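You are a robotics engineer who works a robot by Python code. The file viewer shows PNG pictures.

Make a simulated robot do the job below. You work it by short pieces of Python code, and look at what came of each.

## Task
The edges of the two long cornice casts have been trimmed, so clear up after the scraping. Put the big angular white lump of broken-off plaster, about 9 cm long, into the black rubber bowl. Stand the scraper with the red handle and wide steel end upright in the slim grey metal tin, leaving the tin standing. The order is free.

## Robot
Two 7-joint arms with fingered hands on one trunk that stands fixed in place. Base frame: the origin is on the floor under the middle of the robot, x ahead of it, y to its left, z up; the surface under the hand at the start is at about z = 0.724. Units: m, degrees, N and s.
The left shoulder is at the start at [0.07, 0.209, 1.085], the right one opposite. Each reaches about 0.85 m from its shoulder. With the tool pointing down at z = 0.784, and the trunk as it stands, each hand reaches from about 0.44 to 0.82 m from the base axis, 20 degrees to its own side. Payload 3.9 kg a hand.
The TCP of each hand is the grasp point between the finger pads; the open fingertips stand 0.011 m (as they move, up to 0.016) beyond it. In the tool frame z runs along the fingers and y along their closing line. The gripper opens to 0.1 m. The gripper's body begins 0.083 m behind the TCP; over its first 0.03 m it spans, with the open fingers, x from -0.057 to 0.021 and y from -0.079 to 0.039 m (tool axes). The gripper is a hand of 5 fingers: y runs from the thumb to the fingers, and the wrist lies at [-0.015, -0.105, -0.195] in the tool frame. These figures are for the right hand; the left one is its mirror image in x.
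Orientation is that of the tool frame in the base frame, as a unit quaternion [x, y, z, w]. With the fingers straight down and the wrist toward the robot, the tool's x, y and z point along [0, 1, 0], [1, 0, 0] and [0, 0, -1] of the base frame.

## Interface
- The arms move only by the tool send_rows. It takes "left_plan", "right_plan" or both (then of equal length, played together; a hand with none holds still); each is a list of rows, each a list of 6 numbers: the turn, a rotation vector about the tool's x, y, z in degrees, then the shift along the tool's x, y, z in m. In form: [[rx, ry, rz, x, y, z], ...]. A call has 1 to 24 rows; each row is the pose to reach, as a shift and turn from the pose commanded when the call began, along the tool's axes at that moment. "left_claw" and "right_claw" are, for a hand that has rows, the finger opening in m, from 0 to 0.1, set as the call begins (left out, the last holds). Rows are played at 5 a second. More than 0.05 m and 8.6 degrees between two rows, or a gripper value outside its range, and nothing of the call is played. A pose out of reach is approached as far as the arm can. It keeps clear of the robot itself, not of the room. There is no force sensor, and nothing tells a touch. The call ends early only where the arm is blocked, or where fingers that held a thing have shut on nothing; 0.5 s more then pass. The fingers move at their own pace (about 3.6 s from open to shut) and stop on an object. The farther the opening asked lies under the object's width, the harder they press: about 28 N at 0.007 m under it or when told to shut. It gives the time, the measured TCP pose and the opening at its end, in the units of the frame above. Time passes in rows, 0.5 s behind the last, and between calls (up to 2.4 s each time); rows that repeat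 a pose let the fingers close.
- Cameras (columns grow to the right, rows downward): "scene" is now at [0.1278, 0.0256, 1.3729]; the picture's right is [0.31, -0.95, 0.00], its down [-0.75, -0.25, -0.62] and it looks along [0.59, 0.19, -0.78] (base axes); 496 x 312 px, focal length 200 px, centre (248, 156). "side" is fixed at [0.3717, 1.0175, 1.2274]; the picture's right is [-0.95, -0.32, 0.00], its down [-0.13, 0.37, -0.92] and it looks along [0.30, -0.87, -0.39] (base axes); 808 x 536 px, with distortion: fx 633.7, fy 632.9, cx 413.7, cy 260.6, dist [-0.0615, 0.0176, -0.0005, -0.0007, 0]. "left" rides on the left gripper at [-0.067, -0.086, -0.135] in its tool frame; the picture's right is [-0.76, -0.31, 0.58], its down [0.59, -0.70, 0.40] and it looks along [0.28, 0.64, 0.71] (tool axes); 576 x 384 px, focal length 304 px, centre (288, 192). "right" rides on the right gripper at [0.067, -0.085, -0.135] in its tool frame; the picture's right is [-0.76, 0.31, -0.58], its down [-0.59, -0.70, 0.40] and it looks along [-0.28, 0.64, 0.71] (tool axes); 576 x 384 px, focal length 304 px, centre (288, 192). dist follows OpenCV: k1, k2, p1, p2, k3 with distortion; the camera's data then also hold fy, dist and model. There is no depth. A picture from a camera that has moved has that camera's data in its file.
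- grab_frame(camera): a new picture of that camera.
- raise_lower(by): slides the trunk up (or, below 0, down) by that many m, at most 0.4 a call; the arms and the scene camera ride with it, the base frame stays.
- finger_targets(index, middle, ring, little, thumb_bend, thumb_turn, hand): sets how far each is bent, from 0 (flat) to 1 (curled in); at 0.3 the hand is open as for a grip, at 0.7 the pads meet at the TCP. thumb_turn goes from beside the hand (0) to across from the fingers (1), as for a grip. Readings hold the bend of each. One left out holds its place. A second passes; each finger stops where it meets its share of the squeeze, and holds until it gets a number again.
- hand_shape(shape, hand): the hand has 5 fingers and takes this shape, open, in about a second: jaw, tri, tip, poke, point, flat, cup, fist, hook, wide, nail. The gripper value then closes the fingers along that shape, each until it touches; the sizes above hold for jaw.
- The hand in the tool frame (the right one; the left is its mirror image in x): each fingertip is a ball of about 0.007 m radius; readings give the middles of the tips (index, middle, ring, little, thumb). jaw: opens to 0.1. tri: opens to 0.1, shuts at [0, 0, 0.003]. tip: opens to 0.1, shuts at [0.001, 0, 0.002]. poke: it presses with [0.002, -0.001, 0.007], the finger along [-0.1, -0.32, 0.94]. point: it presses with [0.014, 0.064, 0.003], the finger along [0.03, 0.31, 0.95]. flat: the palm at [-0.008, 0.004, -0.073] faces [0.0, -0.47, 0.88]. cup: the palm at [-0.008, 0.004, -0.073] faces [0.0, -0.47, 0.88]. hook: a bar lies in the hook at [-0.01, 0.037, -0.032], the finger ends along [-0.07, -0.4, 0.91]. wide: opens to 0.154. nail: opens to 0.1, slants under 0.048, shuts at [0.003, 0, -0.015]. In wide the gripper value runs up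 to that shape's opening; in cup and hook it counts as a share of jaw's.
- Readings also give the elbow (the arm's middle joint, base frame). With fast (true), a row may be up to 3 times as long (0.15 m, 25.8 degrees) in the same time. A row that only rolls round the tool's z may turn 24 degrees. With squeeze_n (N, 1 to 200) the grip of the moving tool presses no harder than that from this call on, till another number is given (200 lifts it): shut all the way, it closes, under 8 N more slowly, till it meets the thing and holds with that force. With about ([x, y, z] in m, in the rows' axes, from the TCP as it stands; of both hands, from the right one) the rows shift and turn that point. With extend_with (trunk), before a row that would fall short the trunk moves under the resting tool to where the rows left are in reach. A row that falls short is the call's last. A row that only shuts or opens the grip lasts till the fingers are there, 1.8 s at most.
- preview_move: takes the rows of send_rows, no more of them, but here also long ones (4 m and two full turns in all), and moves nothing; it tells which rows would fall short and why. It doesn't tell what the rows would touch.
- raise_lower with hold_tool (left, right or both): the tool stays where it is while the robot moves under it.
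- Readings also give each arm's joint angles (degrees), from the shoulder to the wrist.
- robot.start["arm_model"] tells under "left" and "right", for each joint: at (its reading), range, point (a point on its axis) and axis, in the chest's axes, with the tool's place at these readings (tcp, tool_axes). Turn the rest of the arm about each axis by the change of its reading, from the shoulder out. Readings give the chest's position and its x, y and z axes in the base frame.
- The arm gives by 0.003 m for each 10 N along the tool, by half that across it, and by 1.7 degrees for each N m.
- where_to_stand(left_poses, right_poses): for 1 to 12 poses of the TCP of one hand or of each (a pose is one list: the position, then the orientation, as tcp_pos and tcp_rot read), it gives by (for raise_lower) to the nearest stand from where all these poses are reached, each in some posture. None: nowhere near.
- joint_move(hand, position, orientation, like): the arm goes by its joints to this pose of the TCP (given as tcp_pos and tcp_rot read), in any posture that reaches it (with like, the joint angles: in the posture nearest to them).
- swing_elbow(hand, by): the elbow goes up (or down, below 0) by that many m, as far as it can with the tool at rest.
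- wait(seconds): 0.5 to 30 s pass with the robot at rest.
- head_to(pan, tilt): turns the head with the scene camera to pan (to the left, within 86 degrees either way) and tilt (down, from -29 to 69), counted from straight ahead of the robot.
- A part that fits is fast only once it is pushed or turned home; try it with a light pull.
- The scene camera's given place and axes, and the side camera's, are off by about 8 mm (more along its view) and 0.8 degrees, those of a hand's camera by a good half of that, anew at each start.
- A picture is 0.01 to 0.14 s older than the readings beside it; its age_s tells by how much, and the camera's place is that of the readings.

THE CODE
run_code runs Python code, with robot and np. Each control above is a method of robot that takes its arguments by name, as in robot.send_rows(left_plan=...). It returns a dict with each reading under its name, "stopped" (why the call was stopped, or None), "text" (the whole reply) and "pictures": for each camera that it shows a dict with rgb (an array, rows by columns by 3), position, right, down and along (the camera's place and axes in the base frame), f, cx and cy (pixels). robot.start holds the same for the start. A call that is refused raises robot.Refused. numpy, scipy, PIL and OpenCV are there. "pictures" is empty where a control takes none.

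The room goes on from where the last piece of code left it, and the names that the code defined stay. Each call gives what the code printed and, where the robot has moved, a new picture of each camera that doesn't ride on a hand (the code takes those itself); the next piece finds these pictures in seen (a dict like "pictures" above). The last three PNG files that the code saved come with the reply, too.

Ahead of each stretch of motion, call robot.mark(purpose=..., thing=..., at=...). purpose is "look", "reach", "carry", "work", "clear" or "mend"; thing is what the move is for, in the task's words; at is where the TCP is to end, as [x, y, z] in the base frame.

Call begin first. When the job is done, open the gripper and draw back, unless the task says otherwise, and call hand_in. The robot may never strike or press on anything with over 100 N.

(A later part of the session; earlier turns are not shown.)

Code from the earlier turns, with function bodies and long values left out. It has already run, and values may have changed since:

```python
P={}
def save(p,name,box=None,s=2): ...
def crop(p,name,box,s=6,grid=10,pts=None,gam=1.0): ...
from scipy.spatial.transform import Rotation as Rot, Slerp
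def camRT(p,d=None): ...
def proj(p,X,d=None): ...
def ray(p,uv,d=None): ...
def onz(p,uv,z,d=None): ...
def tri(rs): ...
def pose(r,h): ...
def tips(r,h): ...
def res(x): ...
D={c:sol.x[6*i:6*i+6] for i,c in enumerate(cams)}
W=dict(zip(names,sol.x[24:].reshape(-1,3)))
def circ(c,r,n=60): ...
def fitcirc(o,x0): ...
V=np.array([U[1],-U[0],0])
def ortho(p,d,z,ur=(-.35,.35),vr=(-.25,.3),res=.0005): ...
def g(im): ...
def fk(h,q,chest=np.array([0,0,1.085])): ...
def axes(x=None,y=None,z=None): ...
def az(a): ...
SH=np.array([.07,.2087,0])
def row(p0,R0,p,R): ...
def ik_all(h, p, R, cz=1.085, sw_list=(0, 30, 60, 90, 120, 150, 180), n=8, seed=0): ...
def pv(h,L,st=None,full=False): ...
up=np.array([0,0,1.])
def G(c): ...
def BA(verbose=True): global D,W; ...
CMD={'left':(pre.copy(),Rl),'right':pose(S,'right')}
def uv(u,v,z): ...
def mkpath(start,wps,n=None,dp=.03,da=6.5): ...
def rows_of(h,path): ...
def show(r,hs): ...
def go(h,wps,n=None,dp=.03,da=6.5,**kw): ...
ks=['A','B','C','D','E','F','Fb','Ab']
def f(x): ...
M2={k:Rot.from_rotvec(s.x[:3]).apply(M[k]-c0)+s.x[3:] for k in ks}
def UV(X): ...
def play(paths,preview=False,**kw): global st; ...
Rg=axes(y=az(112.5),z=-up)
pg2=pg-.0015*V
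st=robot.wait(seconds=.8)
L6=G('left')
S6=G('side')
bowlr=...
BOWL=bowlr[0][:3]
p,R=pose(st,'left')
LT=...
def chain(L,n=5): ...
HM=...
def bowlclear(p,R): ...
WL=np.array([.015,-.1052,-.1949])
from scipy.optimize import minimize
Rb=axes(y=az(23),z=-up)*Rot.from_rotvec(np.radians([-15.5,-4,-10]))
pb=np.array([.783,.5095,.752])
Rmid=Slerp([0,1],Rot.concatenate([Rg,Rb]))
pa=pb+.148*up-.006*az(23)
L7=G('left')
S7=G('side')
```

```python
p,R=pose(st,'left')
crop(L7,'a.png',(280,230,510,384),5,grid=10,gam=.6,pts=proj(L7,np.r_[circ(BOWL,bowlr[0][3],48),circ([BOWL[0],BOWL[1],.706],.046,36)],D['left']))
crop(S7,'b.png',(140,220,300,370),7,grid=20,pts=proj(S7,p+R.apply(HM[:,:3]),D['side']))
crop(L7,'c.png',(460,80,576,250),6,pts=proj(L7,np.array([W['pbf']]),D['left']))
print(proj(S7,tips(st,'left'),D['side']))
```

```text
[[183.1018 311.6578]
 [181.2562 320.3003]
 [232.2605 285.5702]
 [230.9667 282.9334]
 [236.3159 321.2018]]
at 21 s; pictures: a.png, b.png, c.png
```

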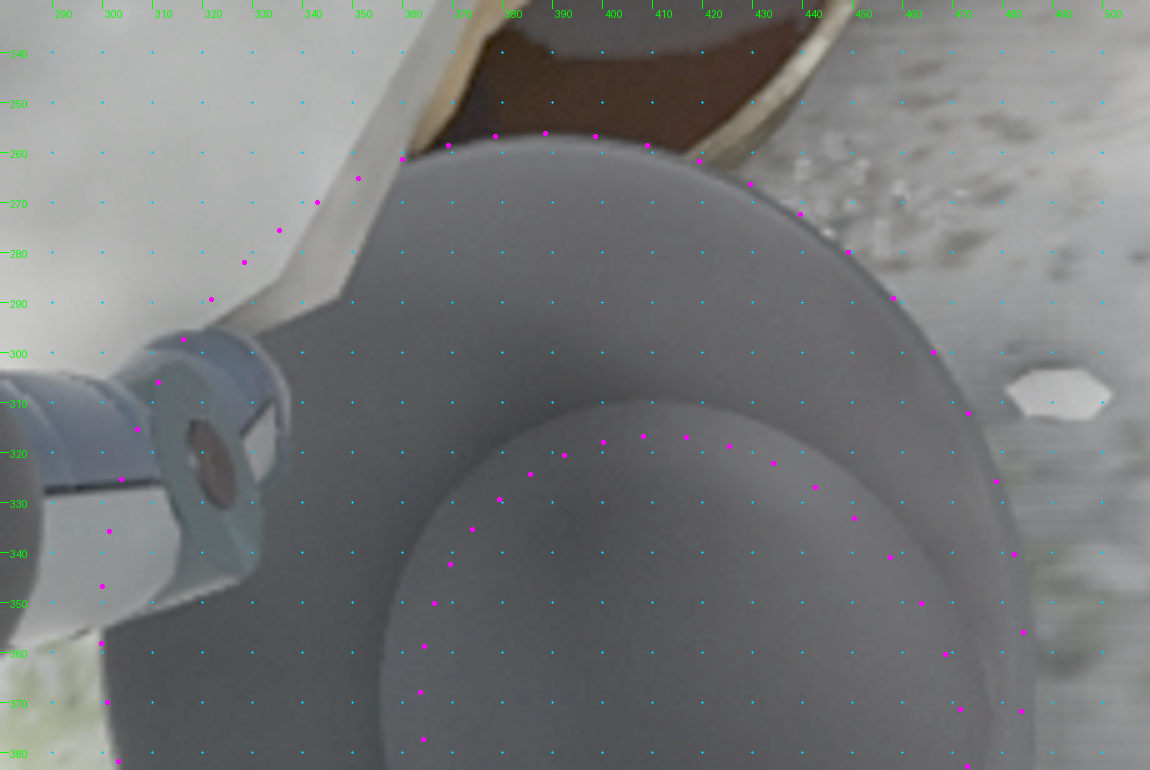

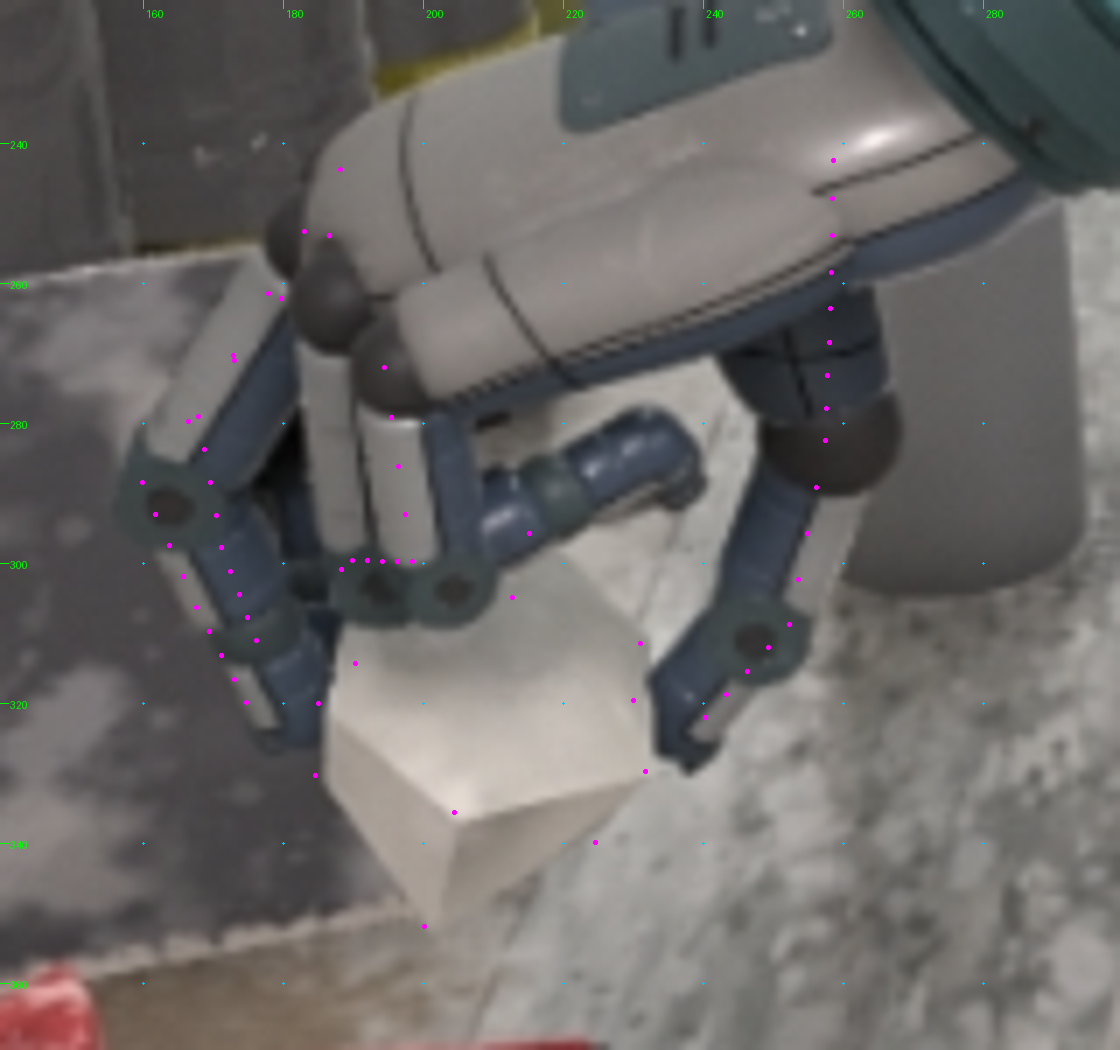

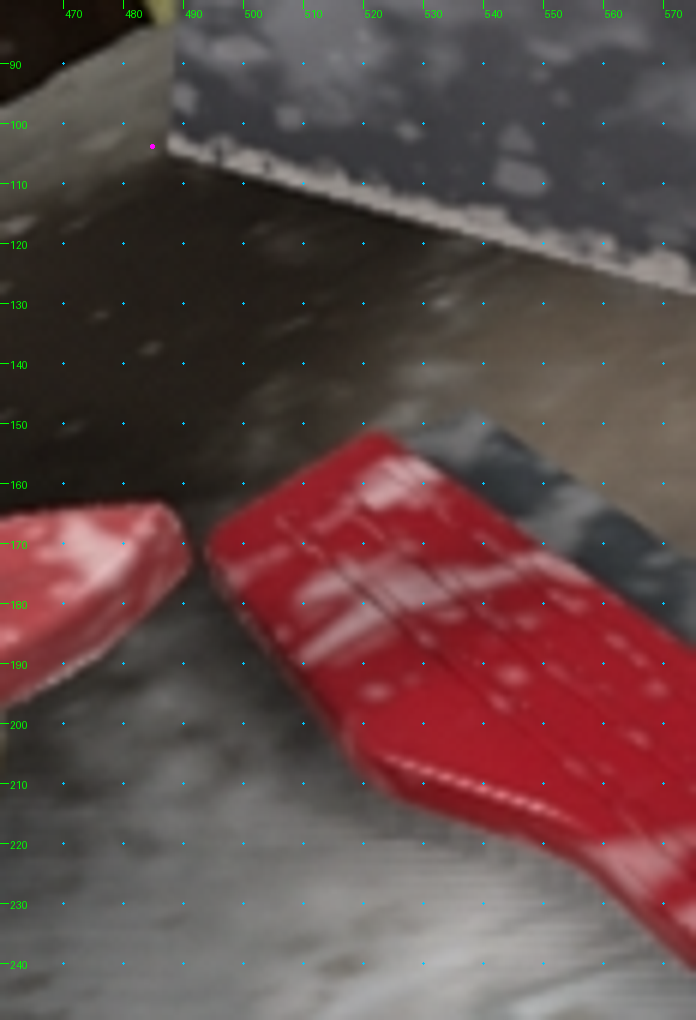

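```python
def bowlclear(p,R):
    X=p+R.apply(HM[:,:3]); r=np.linalg.norm(X[:,:2]-BOWL[:2],axis=1); Q=np.c_[r,X[:,2]]
    a=np.array([.051,.708]); b=np.array([bowlr[0][3]-.003,BOWL[2]]); t=np.clip((Q-a)@(b-a)/((b-a)@(b-a)),0,1); N=a+t[:,None]*(b-a)
    d=np.linalg.norm(Q-N,axis=1)*np.where((Q[:,0]>N[:,0])&(t<1),-1,1)
    return np.minimum(d,X[:,2]-.706)-HM[:,3]
for z in (.79,.78,.77,.76,.75,.745,.74):
    print(z,[round(float(bowlclear(np.r_[p[:2],z]+f*az(33),R).min()),4) for f in (0,.003,.006,.009,.012)])
assert bowlclear(p-.125*up,R).min()>.005
c0z=st['chest position'][2]
st=robot.raise_lower(by=-.125)
for h in CMD: CMD[h]=(CMD[h][0]-.125*up,CMD[h][1])
show(st,['left','right'])
L8=G('left'); S8=G('side'); crop(S8,'b.png',(140,300,330,500),5,grid=20); save(L8,'a.png')
```

```text
0.79 [0.0123, 0.0145, 0.0136, 0.0125, 0.0104]
0.78 [0.0089, 0.0117, 0.0118, 0.0098, 0.0069]
0.77 [0.0055, 0.0084, 0.0096, 0.0068, 0.004]
0.76 [0.0023, 0.0052, 0.0071, 0.0042, 0.0012]
0.75 [-0.0014, 0.0013, 0.0042, 0.0017, -0.0011]
0.745 [-0.003, -0.0003, 0.0024, 0.0006, -0.0022]
0.74 [-0.0046, -0.002, 0.0007, -0.0006, -0.0035]
t 22.7 stopped None chest [0.0003, -0.0004, 0.9592]
left [0.7761 0.5073 0.7757] err [-0.0014  0.0001  0.0007] 0.38 w 0.0401 [0.56, 0.55, 1.0, 1.0, 0.55, 1.0] q [101.5, 39.1, 48.8, 36.6, 83.9, 36.0, -144.1] elb [0.3086, 0.3753, 0.986]
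  tips [[-0.0093, 0.0247, 0.004], [0.0083, 0.0253, 0.004], [0.0229, -0.0194, -0.0548], [0.0327, -0.0169, -0.0632], [-0.0006, -0.0326, 0.0029]]
right [ 0.5046 -0.      0.9269] err [-0.0006 -0.0001  0.0001] 0.0 w 0.1 [0.3, 0.3, 0.3, 0.3, 0.3, 0.98] q [149.3, 28.3, 54.0, 110.1, 92.6, 58.5, -142.7] elb [0.2221, -0.3241, 1.1795]
  tips [[0.0059, 0.0548, 0.0], [-0.0102, 0.0566, 0.0042], [-0.0278, 0.0564, -0.0004], [-0.0432, 0.0531, -0.0208], [-0.0005, -0.0577, 0.0036]]
at 23 s; pictures: scene, side, b.png, a.png
```

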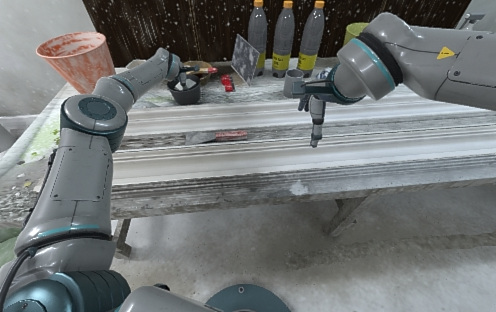

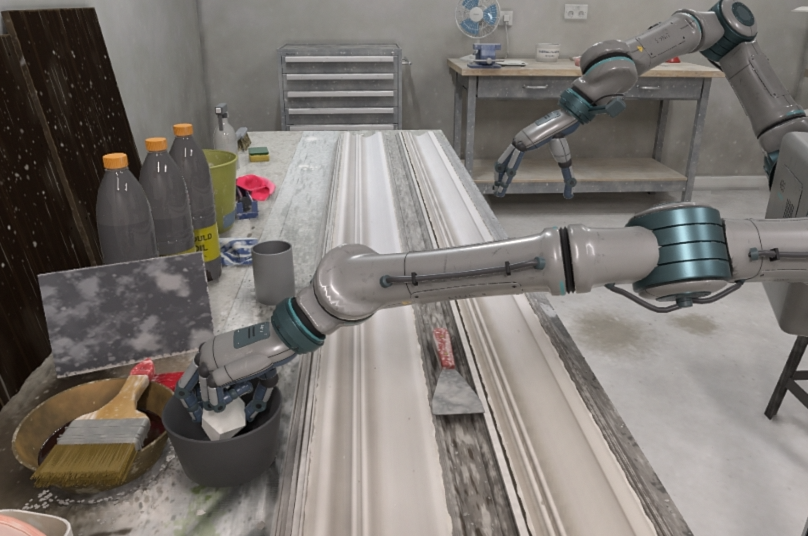

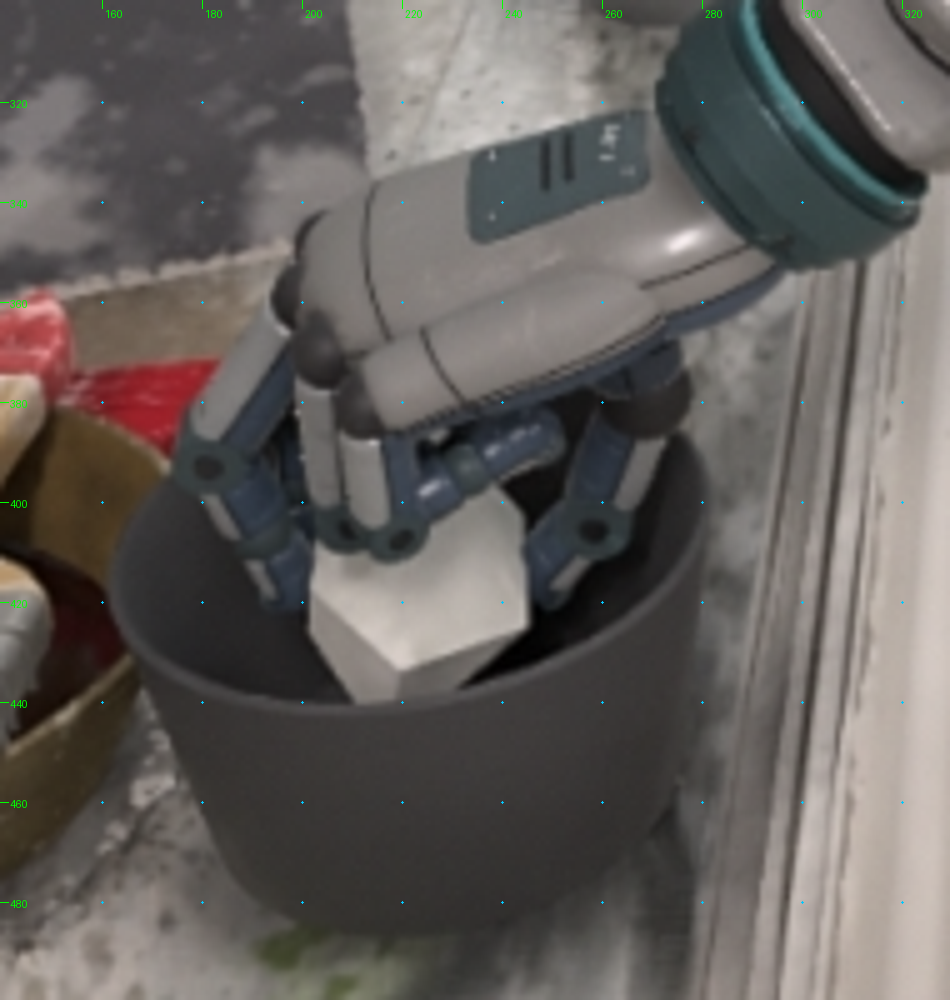

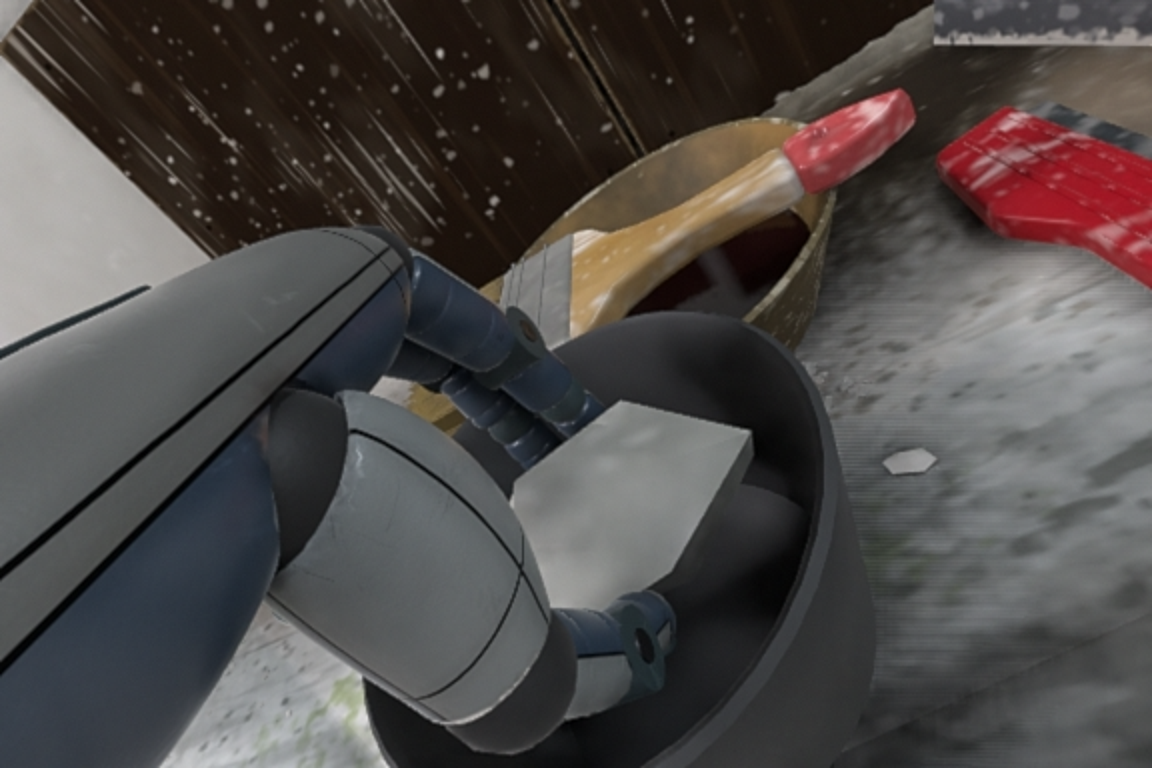

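```python
p,R=pose(st,'left')
best=max(((bowlclear(np.array([p[0]+a,p[1]+b,.746]),R).min(),a,b) for a in np.arange(0,.012,.001) for b in np.arange(-.004,.008,.001))); print(best)
pb=CMD['left'][0]+[best[1],best[2],.746-p[2]]
go('left',[(pb+.012*up-[.0015,.0005,0],Rb),(pb,Rb)],n=5)
robot.mark(purpose='clear',thing='big angular white lump of plaster',at=list(map(float,pb)))
play({'left':[(pb,Rb)]},left_claw=.054)
L9=G('left'); S9=G('side'); crop(S9,'b.png',(140,300,330,500),5,grid=20); save(L9,'a.png')
```

```text
(np.float64(0.003292548739113421), np.float64(0.008), np.float64(0.002))
t 24.1 stopped None chest [0.0006, -0.0003, 0.9592]
left [0.7846 0.5093 0.7438] err [-0.0009  0.0001 -0.0015] 0.38 w 0.0392 [0.55, 0.55, 1.0, 1.0, 0.55, 0.99] q [93.9, 35.2, 52.8, 27.2, 88.7, 33.8, -149.2] elb [0.3186, 0.3533, 0.9599]
  tips [[-0.01, 0.0252, 0.005], [0.0083, 0.0253, 0.004], [0.0229, -0.0194, -0.0548], [0.0327, -0.0169, -0.0632], [-0.0012, -0.0323, 0.003]]
  > left joints allow a turn about the tool's z of: [10.0, -10.0]
t 25.4 stopped None chest [0.0005, -0.0004, 0.9592]
left [0.7846 0.5092 0.7438] err [-0.0009  0.     -0.0015] 0.38 w 0.0558 [0.48, 0.48, 0.94, 0.97, 0.48, 1.0] q [93.8, 35.1, 52.9, 27.0, 88.8, 33.8, -149.3] elb [0.3181, 0.3553, 0.9561]
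  tips [[-0.0081, 0.0343, 0.0038], [0.0093, 0.0348, 0.0033], [0.0239, -0.016, -0.0418], [0.0336, -0.0158, -0.0499], [-0.0006, -0.0355, 0.0028]]
  > left joints allow a turn about the tool's z of: [10.0, -10.0]
at 25 s; pictures: scene, side, b.png, a.png
```

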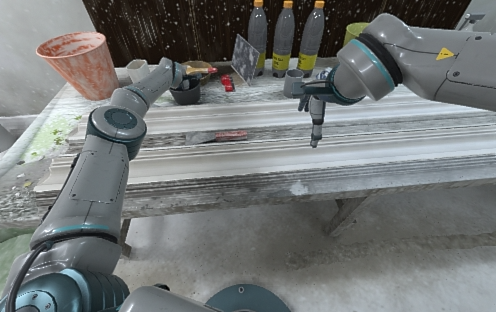

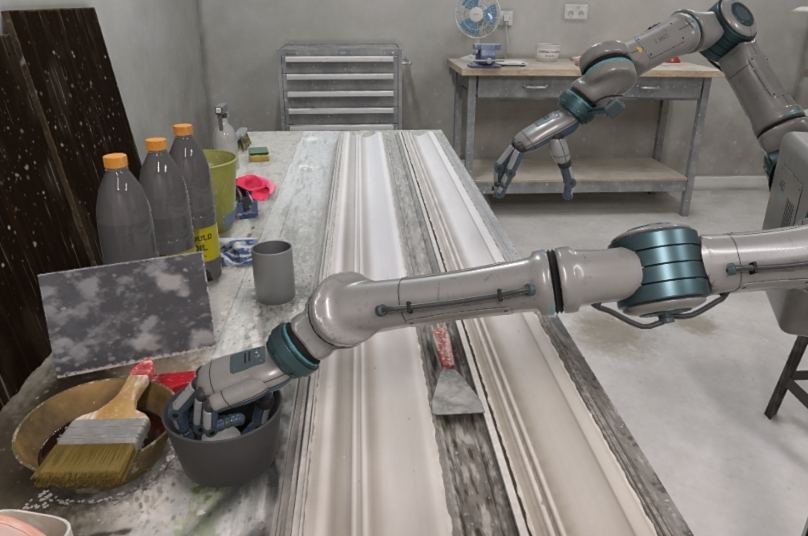

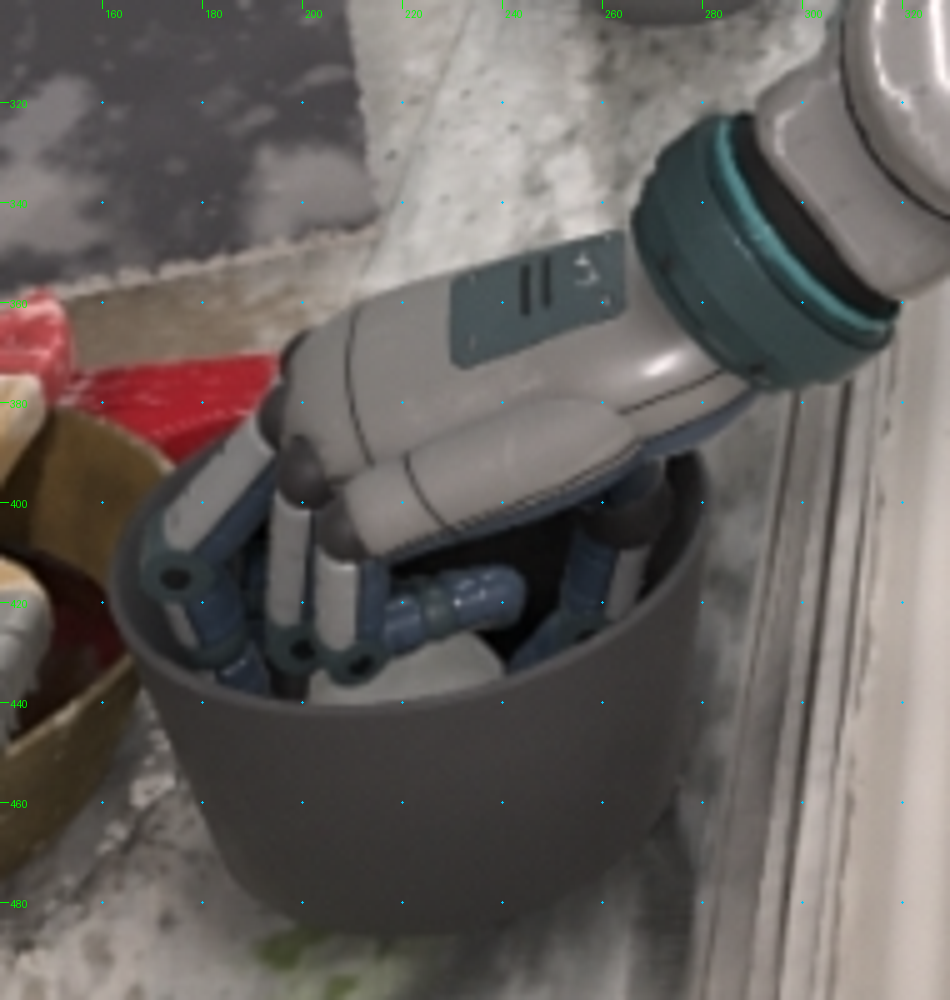

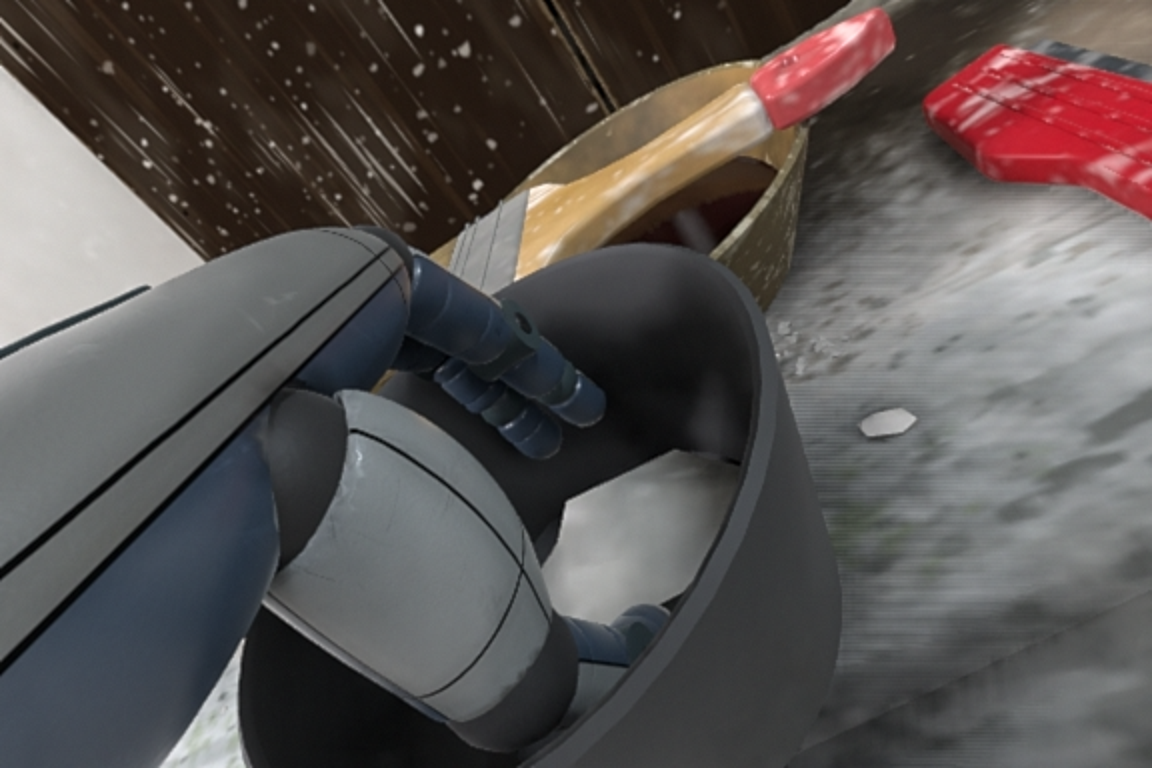

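```python
TIN=W['tin'].copy(); dT=(TIN-SH)*[1,1,0]; aT=np.degrees(np.arctan2(dT[1],dT[0])); print(TIN,np.linalg.norm(dT),aT)
# scraper frame: origin neck, x to blade, y width (V at start), z = x cross y (down at start)
def mul(A,B): return (A[0]+A[1].apply(B[0]),A[1]*B[1])
def inv(A): return (-A[1].inv().apply(A[0]),A[1].inv())
I=Rot.identity()
R_in_S=(np.array([-.04,0,-.004]),I)
phi=np.radians(15)
RLS=axes(x=[-np.cos(phi),-np.sin(phi),0],y=[0,0,1]); print(RLS.as_matrix())
L_in_S=(np.array([.085,-.0325+.013,0])-RLS.apply([0,0,.003]),RLS)
SHo=(np.array([.67,.125,.905]),axes(x=up,z=az(56)))
Rho=mul(SHo,R_in_S); Lho=mul(SHo,L_in_S); print(Rho[0],Lho[0])
def scr(butt,lean,yaw=56,ldir=None):
    ld=az(aT if ldir is None else ldir)
    R=Rot.from_rotvec(np.cross(up,-ld)*np.radians(lean))*axes(x=up,z=az(yaw)); return (butt+R.apply([.105,0,0]),R)
Sin=scr(np.r_[TIN[:2],.708],11); Sab=scr(np.r_[TIN[:2],.825],13)
Lin=mul(Sin,L_in_S); Lab=mul(Sab,L_in_S)
for A in (Lab,Lin): print(A[0],np.linalg.norm(A[0]-SH-.96*up),np.linalg.norm(A[0]+A[1].apply(WL)-SH-.96*up))
Lpre=(Lho[0]-.06*Lho[1].apply([0,0,1]),Lho[1])
Lwait=(np.array([.70,.44,.93]),Slerp([0,1],Rot.concatenate([Rb,Lho[1]]))(.4))
out1=(pb+.035*up-.007*az(20),Rb); out2=(pb+.08*up-.016*az(20),Rb)
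pv('left',[out1,out2,Lwait,Lpre,Lho,Lab,Lin],st)
S0=(uv(0,-.0015,.7415),axes(y=V,z=-up)); Rgr=mul(S0,R_in_S)
pv('right',[(Rgr[0]+.06*up,Rgr[1]),Rgr,(Rgr[0]+.06*up,Rgr[1]),Rho],st)
```

```text
[0.956  0.0837 0.8003] 0.8947576506688666 -8.028486369279058
[[-0.9659  0.     -0.2588]
 [-0.2588 -0.      0.9659]
 [ 0.      1.      0.    ]]
[0.6678 0.1217 0.865 ] [0.6514 0.1375 0.9908]
[0.8954 0.1022 1.0064] 0.8335703280354693 0.6117822363759687
[0.9017 0.1013 0.8914] 0.8414458547914123 0.6214881550171019
every row is in reach
every row is in reach
at 25 s; pictures: scene, side
```

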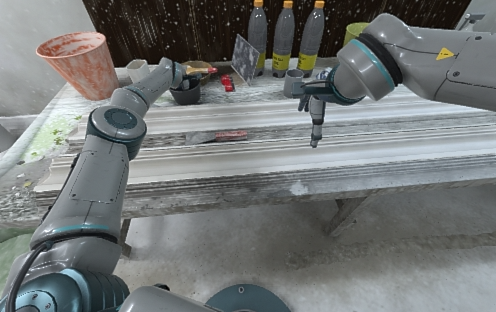

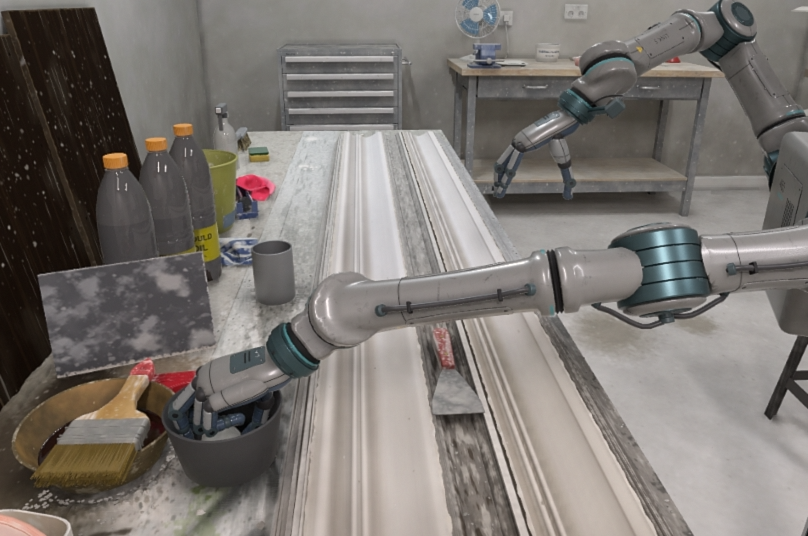

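```python
Lwait=(np.array([.715,.45,.93]),Lwait[1])
print('wrists',Lwait[0]+Lwait[1].apply(WL),Lwait[0]+Lwait[1].apply([-.067,-.086,-.135]),Rgr[0]+Rgr[1].apply(WL*[-1,1,1]),Rgr[0]+Rgr[1].apply([.067,-.086,-.135]))
robot.mark(purpose='clear',thing='big angular white lump of plaster',at=list(map(float,Lwait[0])))
go('left',[out1,out2,Lwait],n=12)
L10=G('left'); S10=G('side'); st10=st
save(L10,'a.png')
```

```text
wrists [0.5327 0.4408 1.0563] [0.6182 0.3827 1.0573] [0.4896 0.1869 0.9404] [0.4747 0.2698 0.8805]
t 28.2 stopped None chest [0.0003, -0.0004, 0.9592]
left [0.7132 0.4504 0.9307] err [-0.0018  0.0004  0.0007] 0.24 w 0.0556 [0.48, 0.48, 0.94, 0.96, 0.48, 1.0] q [133.3, 63.0, 45.8, 77.4, 67.6, 42.3, -115.4] elb [0.1919, 0.4541, 1.0438]
  tips [[-0.0081, 0.0343, 0.0038], [0.0093, 0.0348, 0.0033], [0.0237, -0.0173, -0.0409], [0.0331, -0.0158, -0.0487], [-0.0006, -0.0355, 0.0028]]
  > left joints allow a turn about the tool's z of: [20.0, -70.0]
at 28 s; pictures: scene, side, a.png
```

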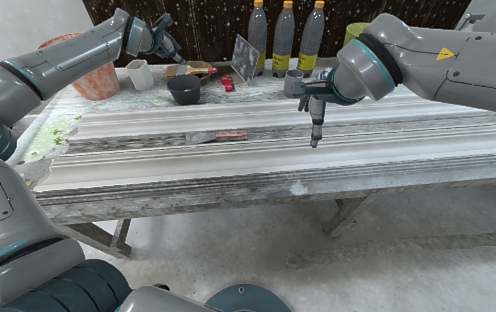

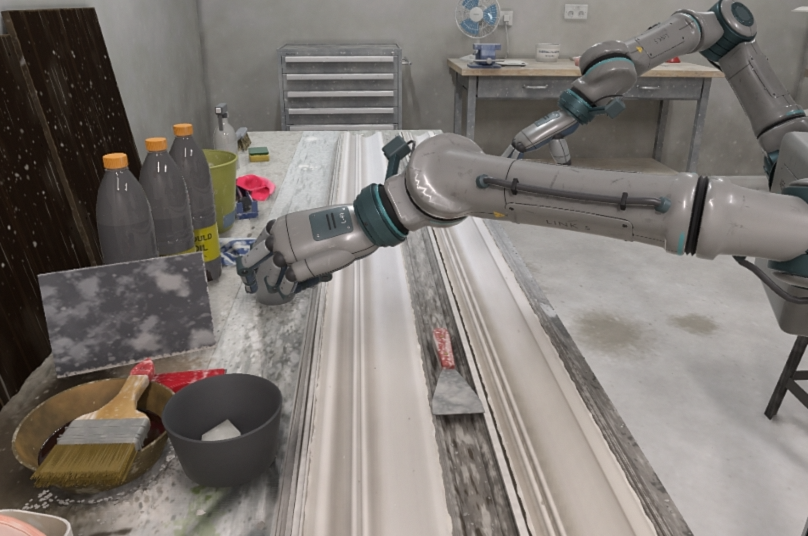

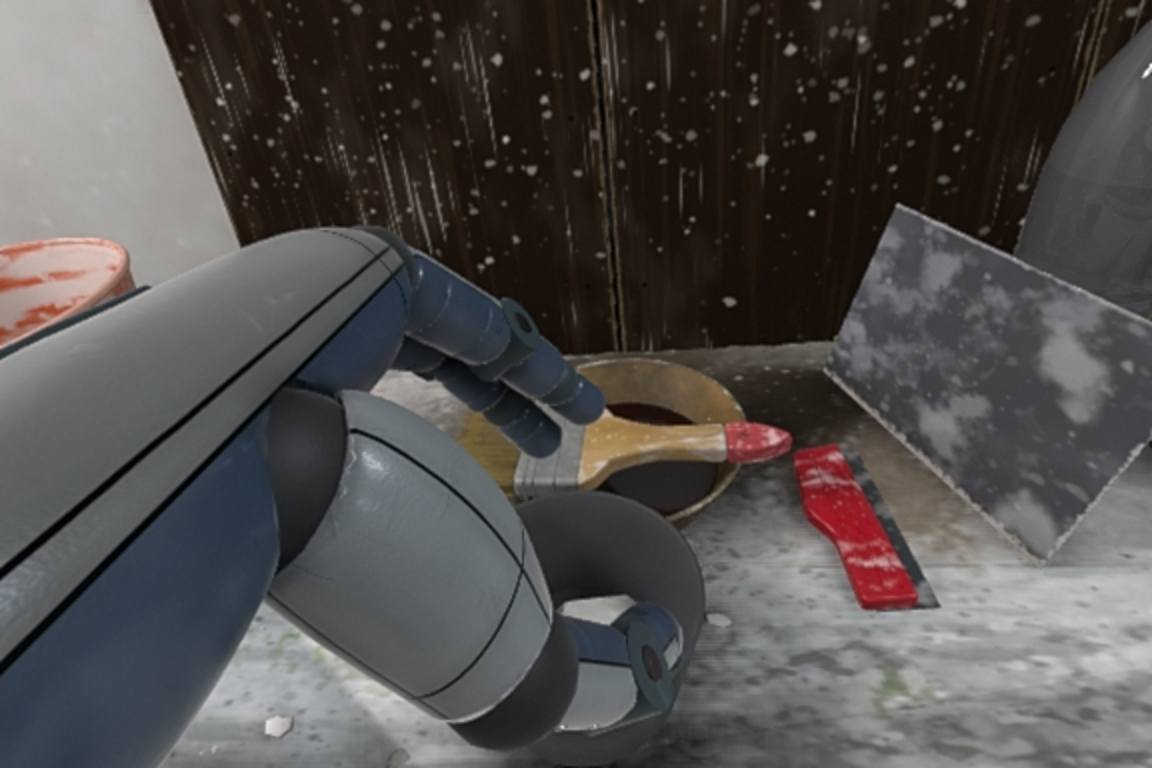

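```python
robot.mark(purpose='reach',thing='scraper with the red handle',at=list(map(float,Rgr[0])))
st=robot.hand_shape(shape='tri',hand='right')
go('right',[(Rgr[0]+.08*up-.03*az(72),Rgr[1]),(Rgr[0]+.04*up,Rgr[1])],n=14,right_claw=.038)
R1=G('right'); S11=G('side'); st11=st
pts=proj(R1,np.array([W[k] for k in ['riv1','riv2','bn','bf']]),D['right']); print(pts)
save(R1,'a.png'); crop(R1,'b.png',(100,150,340,384),5,pts=np.r_[pts,proj(R1,tips(st,'right'),D['right'])]); crop(S11,'c.png',(390,260,510,420),7,pts=proj(S11,tips(st,'right'),D['side']))
print(UV(tips(st,'right')))
```

```text
t 32.3 stopped None chest [0.0001, -0.0008, 0.96]
right [0.5777 0.2441 0.7838] err [-0.0025  0.0016 -0.0017] 0.43 w 0.0359 [0.55, 0.55, 0.93, 0.96, 0.55, 1.0] q [116.4, -19.1, 55.8, 58.1, 91.5, 53.3, -139.5] elb [0.3156, -0.0903, 1.0628]
  tips [[0.0086, 0.0257, 0.0043], [-0.0082, 0.0257, 0.0037], [-0.0239, -0.0155, -0.0415], [-0.0342, -0.0163, -0.0477], [-0.0001, -0.0268, 0.003]]
  > right joints allow a turn about the tool's z of: [0.0, -20.0]
[[247.7442 245.8733]
 [306.0763 285.3513]
 [ -7.571  160.0775]
 [ 91.6497  92.2139]]
[[-0.0288  0.0225  0.7795]
 [-0.0456  0.0226  0.78  ]
 [-0.0617 -0.0184  0.8252]
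 [-0.072  -0.0192  0.8314]
 [-0.0377 -0.03    0.7809]]
at 32 s; pictures: scene, side, a.png, b.png, c.png
```

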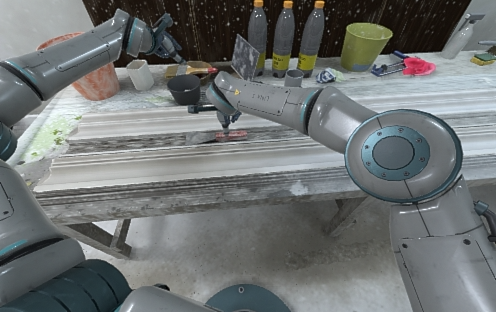

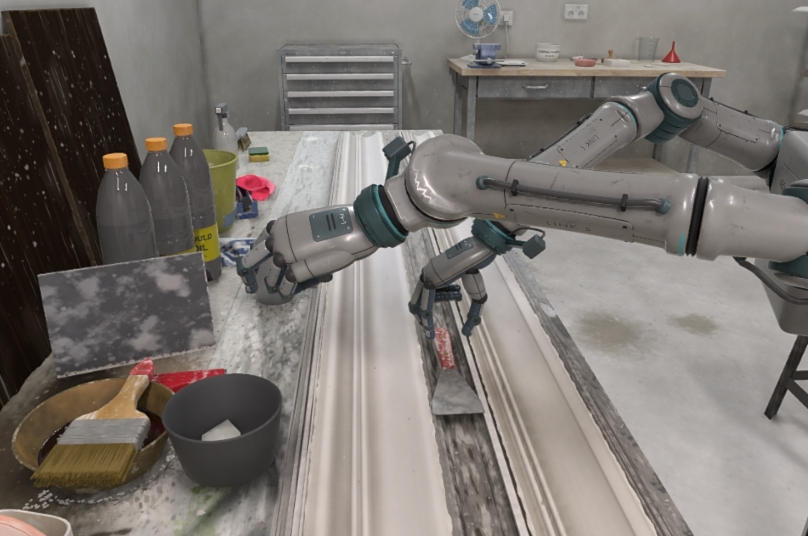

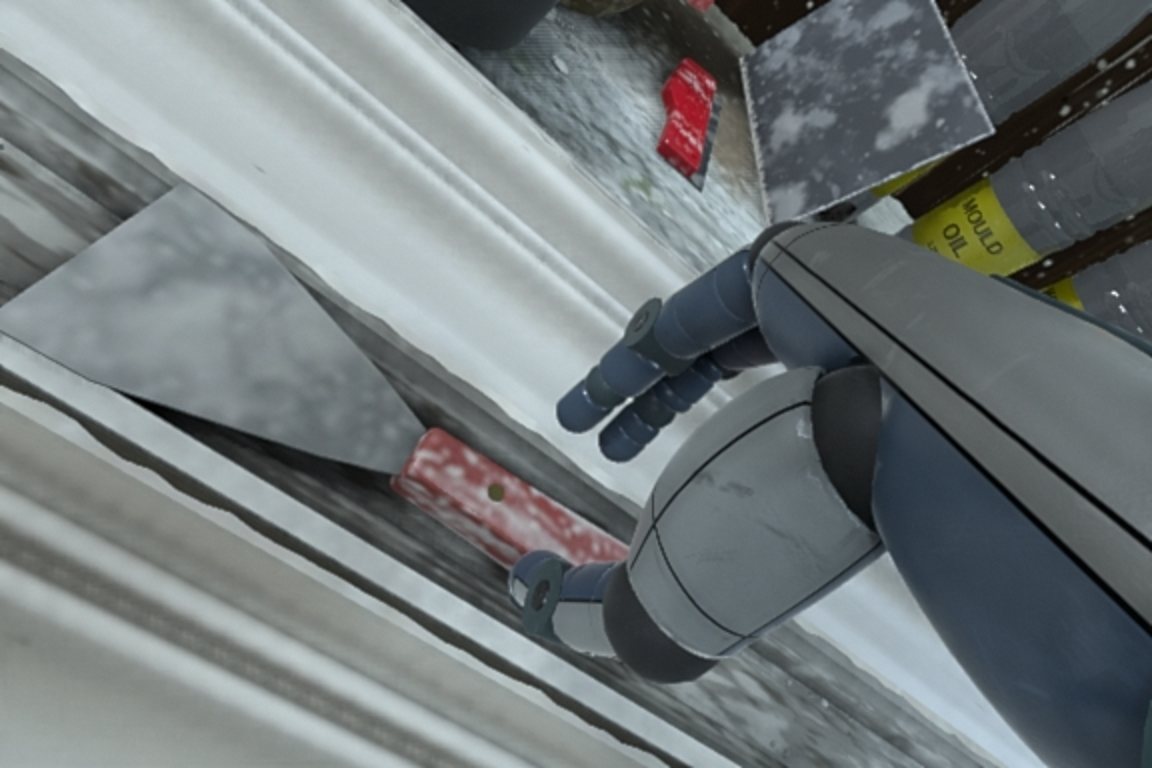

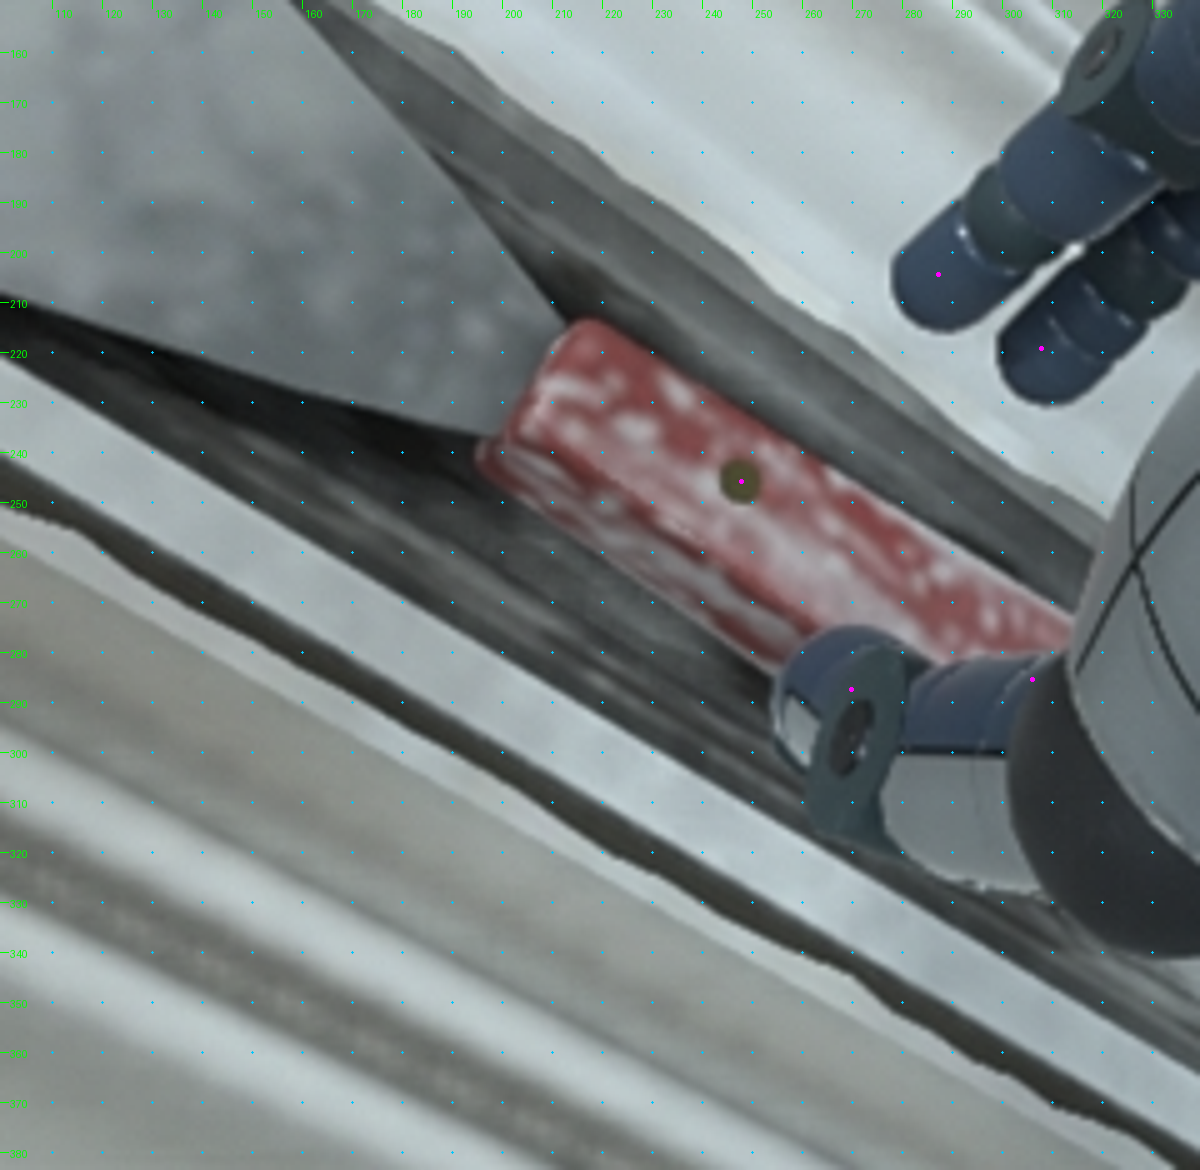

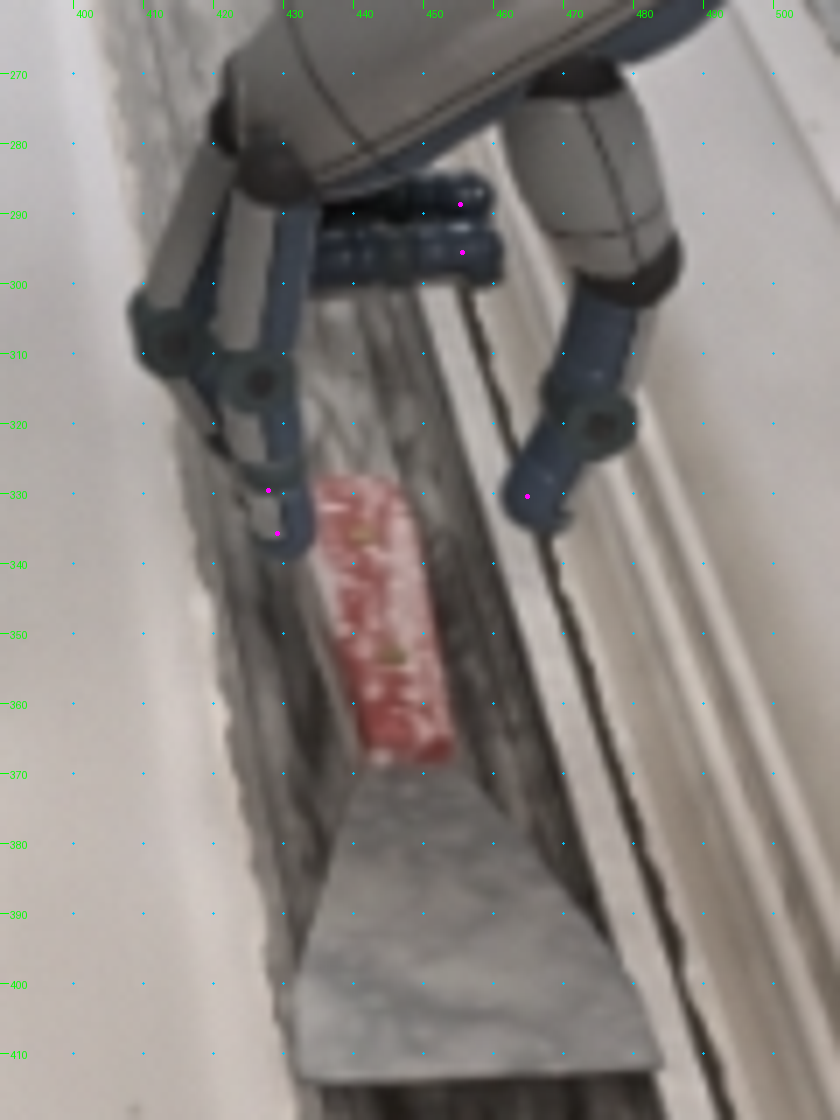

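```python
pr=CMD['right'][0]+.0018*V-.0385*up; Rr=CMD['right'][1]
go('right',[(pr+.018*up,Rr),(pr,Rr)],n=5,right_claw=.031)
print(UV(tips(st,'right')))
T=UV(tips(st,'right')); assert abs(T[0,2]-.7412)<.0025 and abs((T[0,1]+T[4,1])/2+.0017)<.003
play({'right':[(pr,Rr)]},right_claw=0,squeeze_n=18)
print(UV(tips(st,'right')))
R2=G('right'); S12=G('side'); st12=st
pts=proj(R2,np.array([W[k] for k in ['riv1','riv2','bn','bf']]),D['right']); print(pts)
crop(R2,'b.png',(0,0,400,384),3,grid=20,pts=pts); crop(S12,'c.png',(390,280,510,430),7,pts=proj(S12,tips(st,'right'),D['side']))
```

```text
t 33.8 stopped None chest [-0.0002, -0.001, 0.9602]
right [0.5785 0.2438 0.7472] err [-0.0034  0.0006  0.0002] 0.54 w 0.0312 [0.58, 0.58, 0.94, 0.96, 0.58, 1.0] q [111.2, -19.3, 55.5, 57.6, 85.7, 51.6, -135.9] elb [0.3203, -0.0911, 1.0401]
  tips [[0.0079, 0.0233, 0.0041], [-0.0093, 0.0222, 0.0043], [-0.0236, -0.0174, -0.0415], [-0.0335, -0.0158, -0.0486], [-0.0012, -0.0221, 0.0019]]
  > right joints allow a turn about the tool's z of: [0.0, -20.0]
[[-0.0301  0.0207  0.7431]
 [-0.0473  0.0197  0.7428]
 [-0.0621 -0.0197  0.7886]
 [-0.0721 -0.0181  0.7956]
 [-0.0394 -0.0247  0.7454]]
t 35.1 stopped None chest [0.0001, -0.0009, 0.9602]
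right [0.5788 0.2428 0.7468] err [-0.0031 -0.0004 -0.0002] 0.38 w 0.015 [0.64, 0.64, 0.97, 1.0, 0.63, 1.0] q [111.2, -19.4, 55.4, 57.7, 85.6, 51.5, -135.6] elb [0.3203, -0.0911, 1.0401]
  tips [[0.0102, 0.0148, 0.0039], [-0.0091, 0.015, 0.0042], [-0.0236, -0.0176, -0.045], [-0.0321, -0.0169, -0.0546], [0.0003, -0.0158, 0.0033]]
  > right joints allow a turn about the tool's z of: [0.0, -20.0]
[[-0.0289  0.0121  0.7429]
 [-0.0482  0.0123  0.7425]
 [-0.063  -0.02    0.7918]
 [-0.0715 -0.0192  0.8014]
 [-0.0389 -0.0185  0.7436]]
[[279.8352 227.6013]
 [345.6077 275.1446]
 [-29.3202 111.0949]
 [ 94.9704  43.2843]]
at 35 s; pictures: scene, side, b.png, c.png
```

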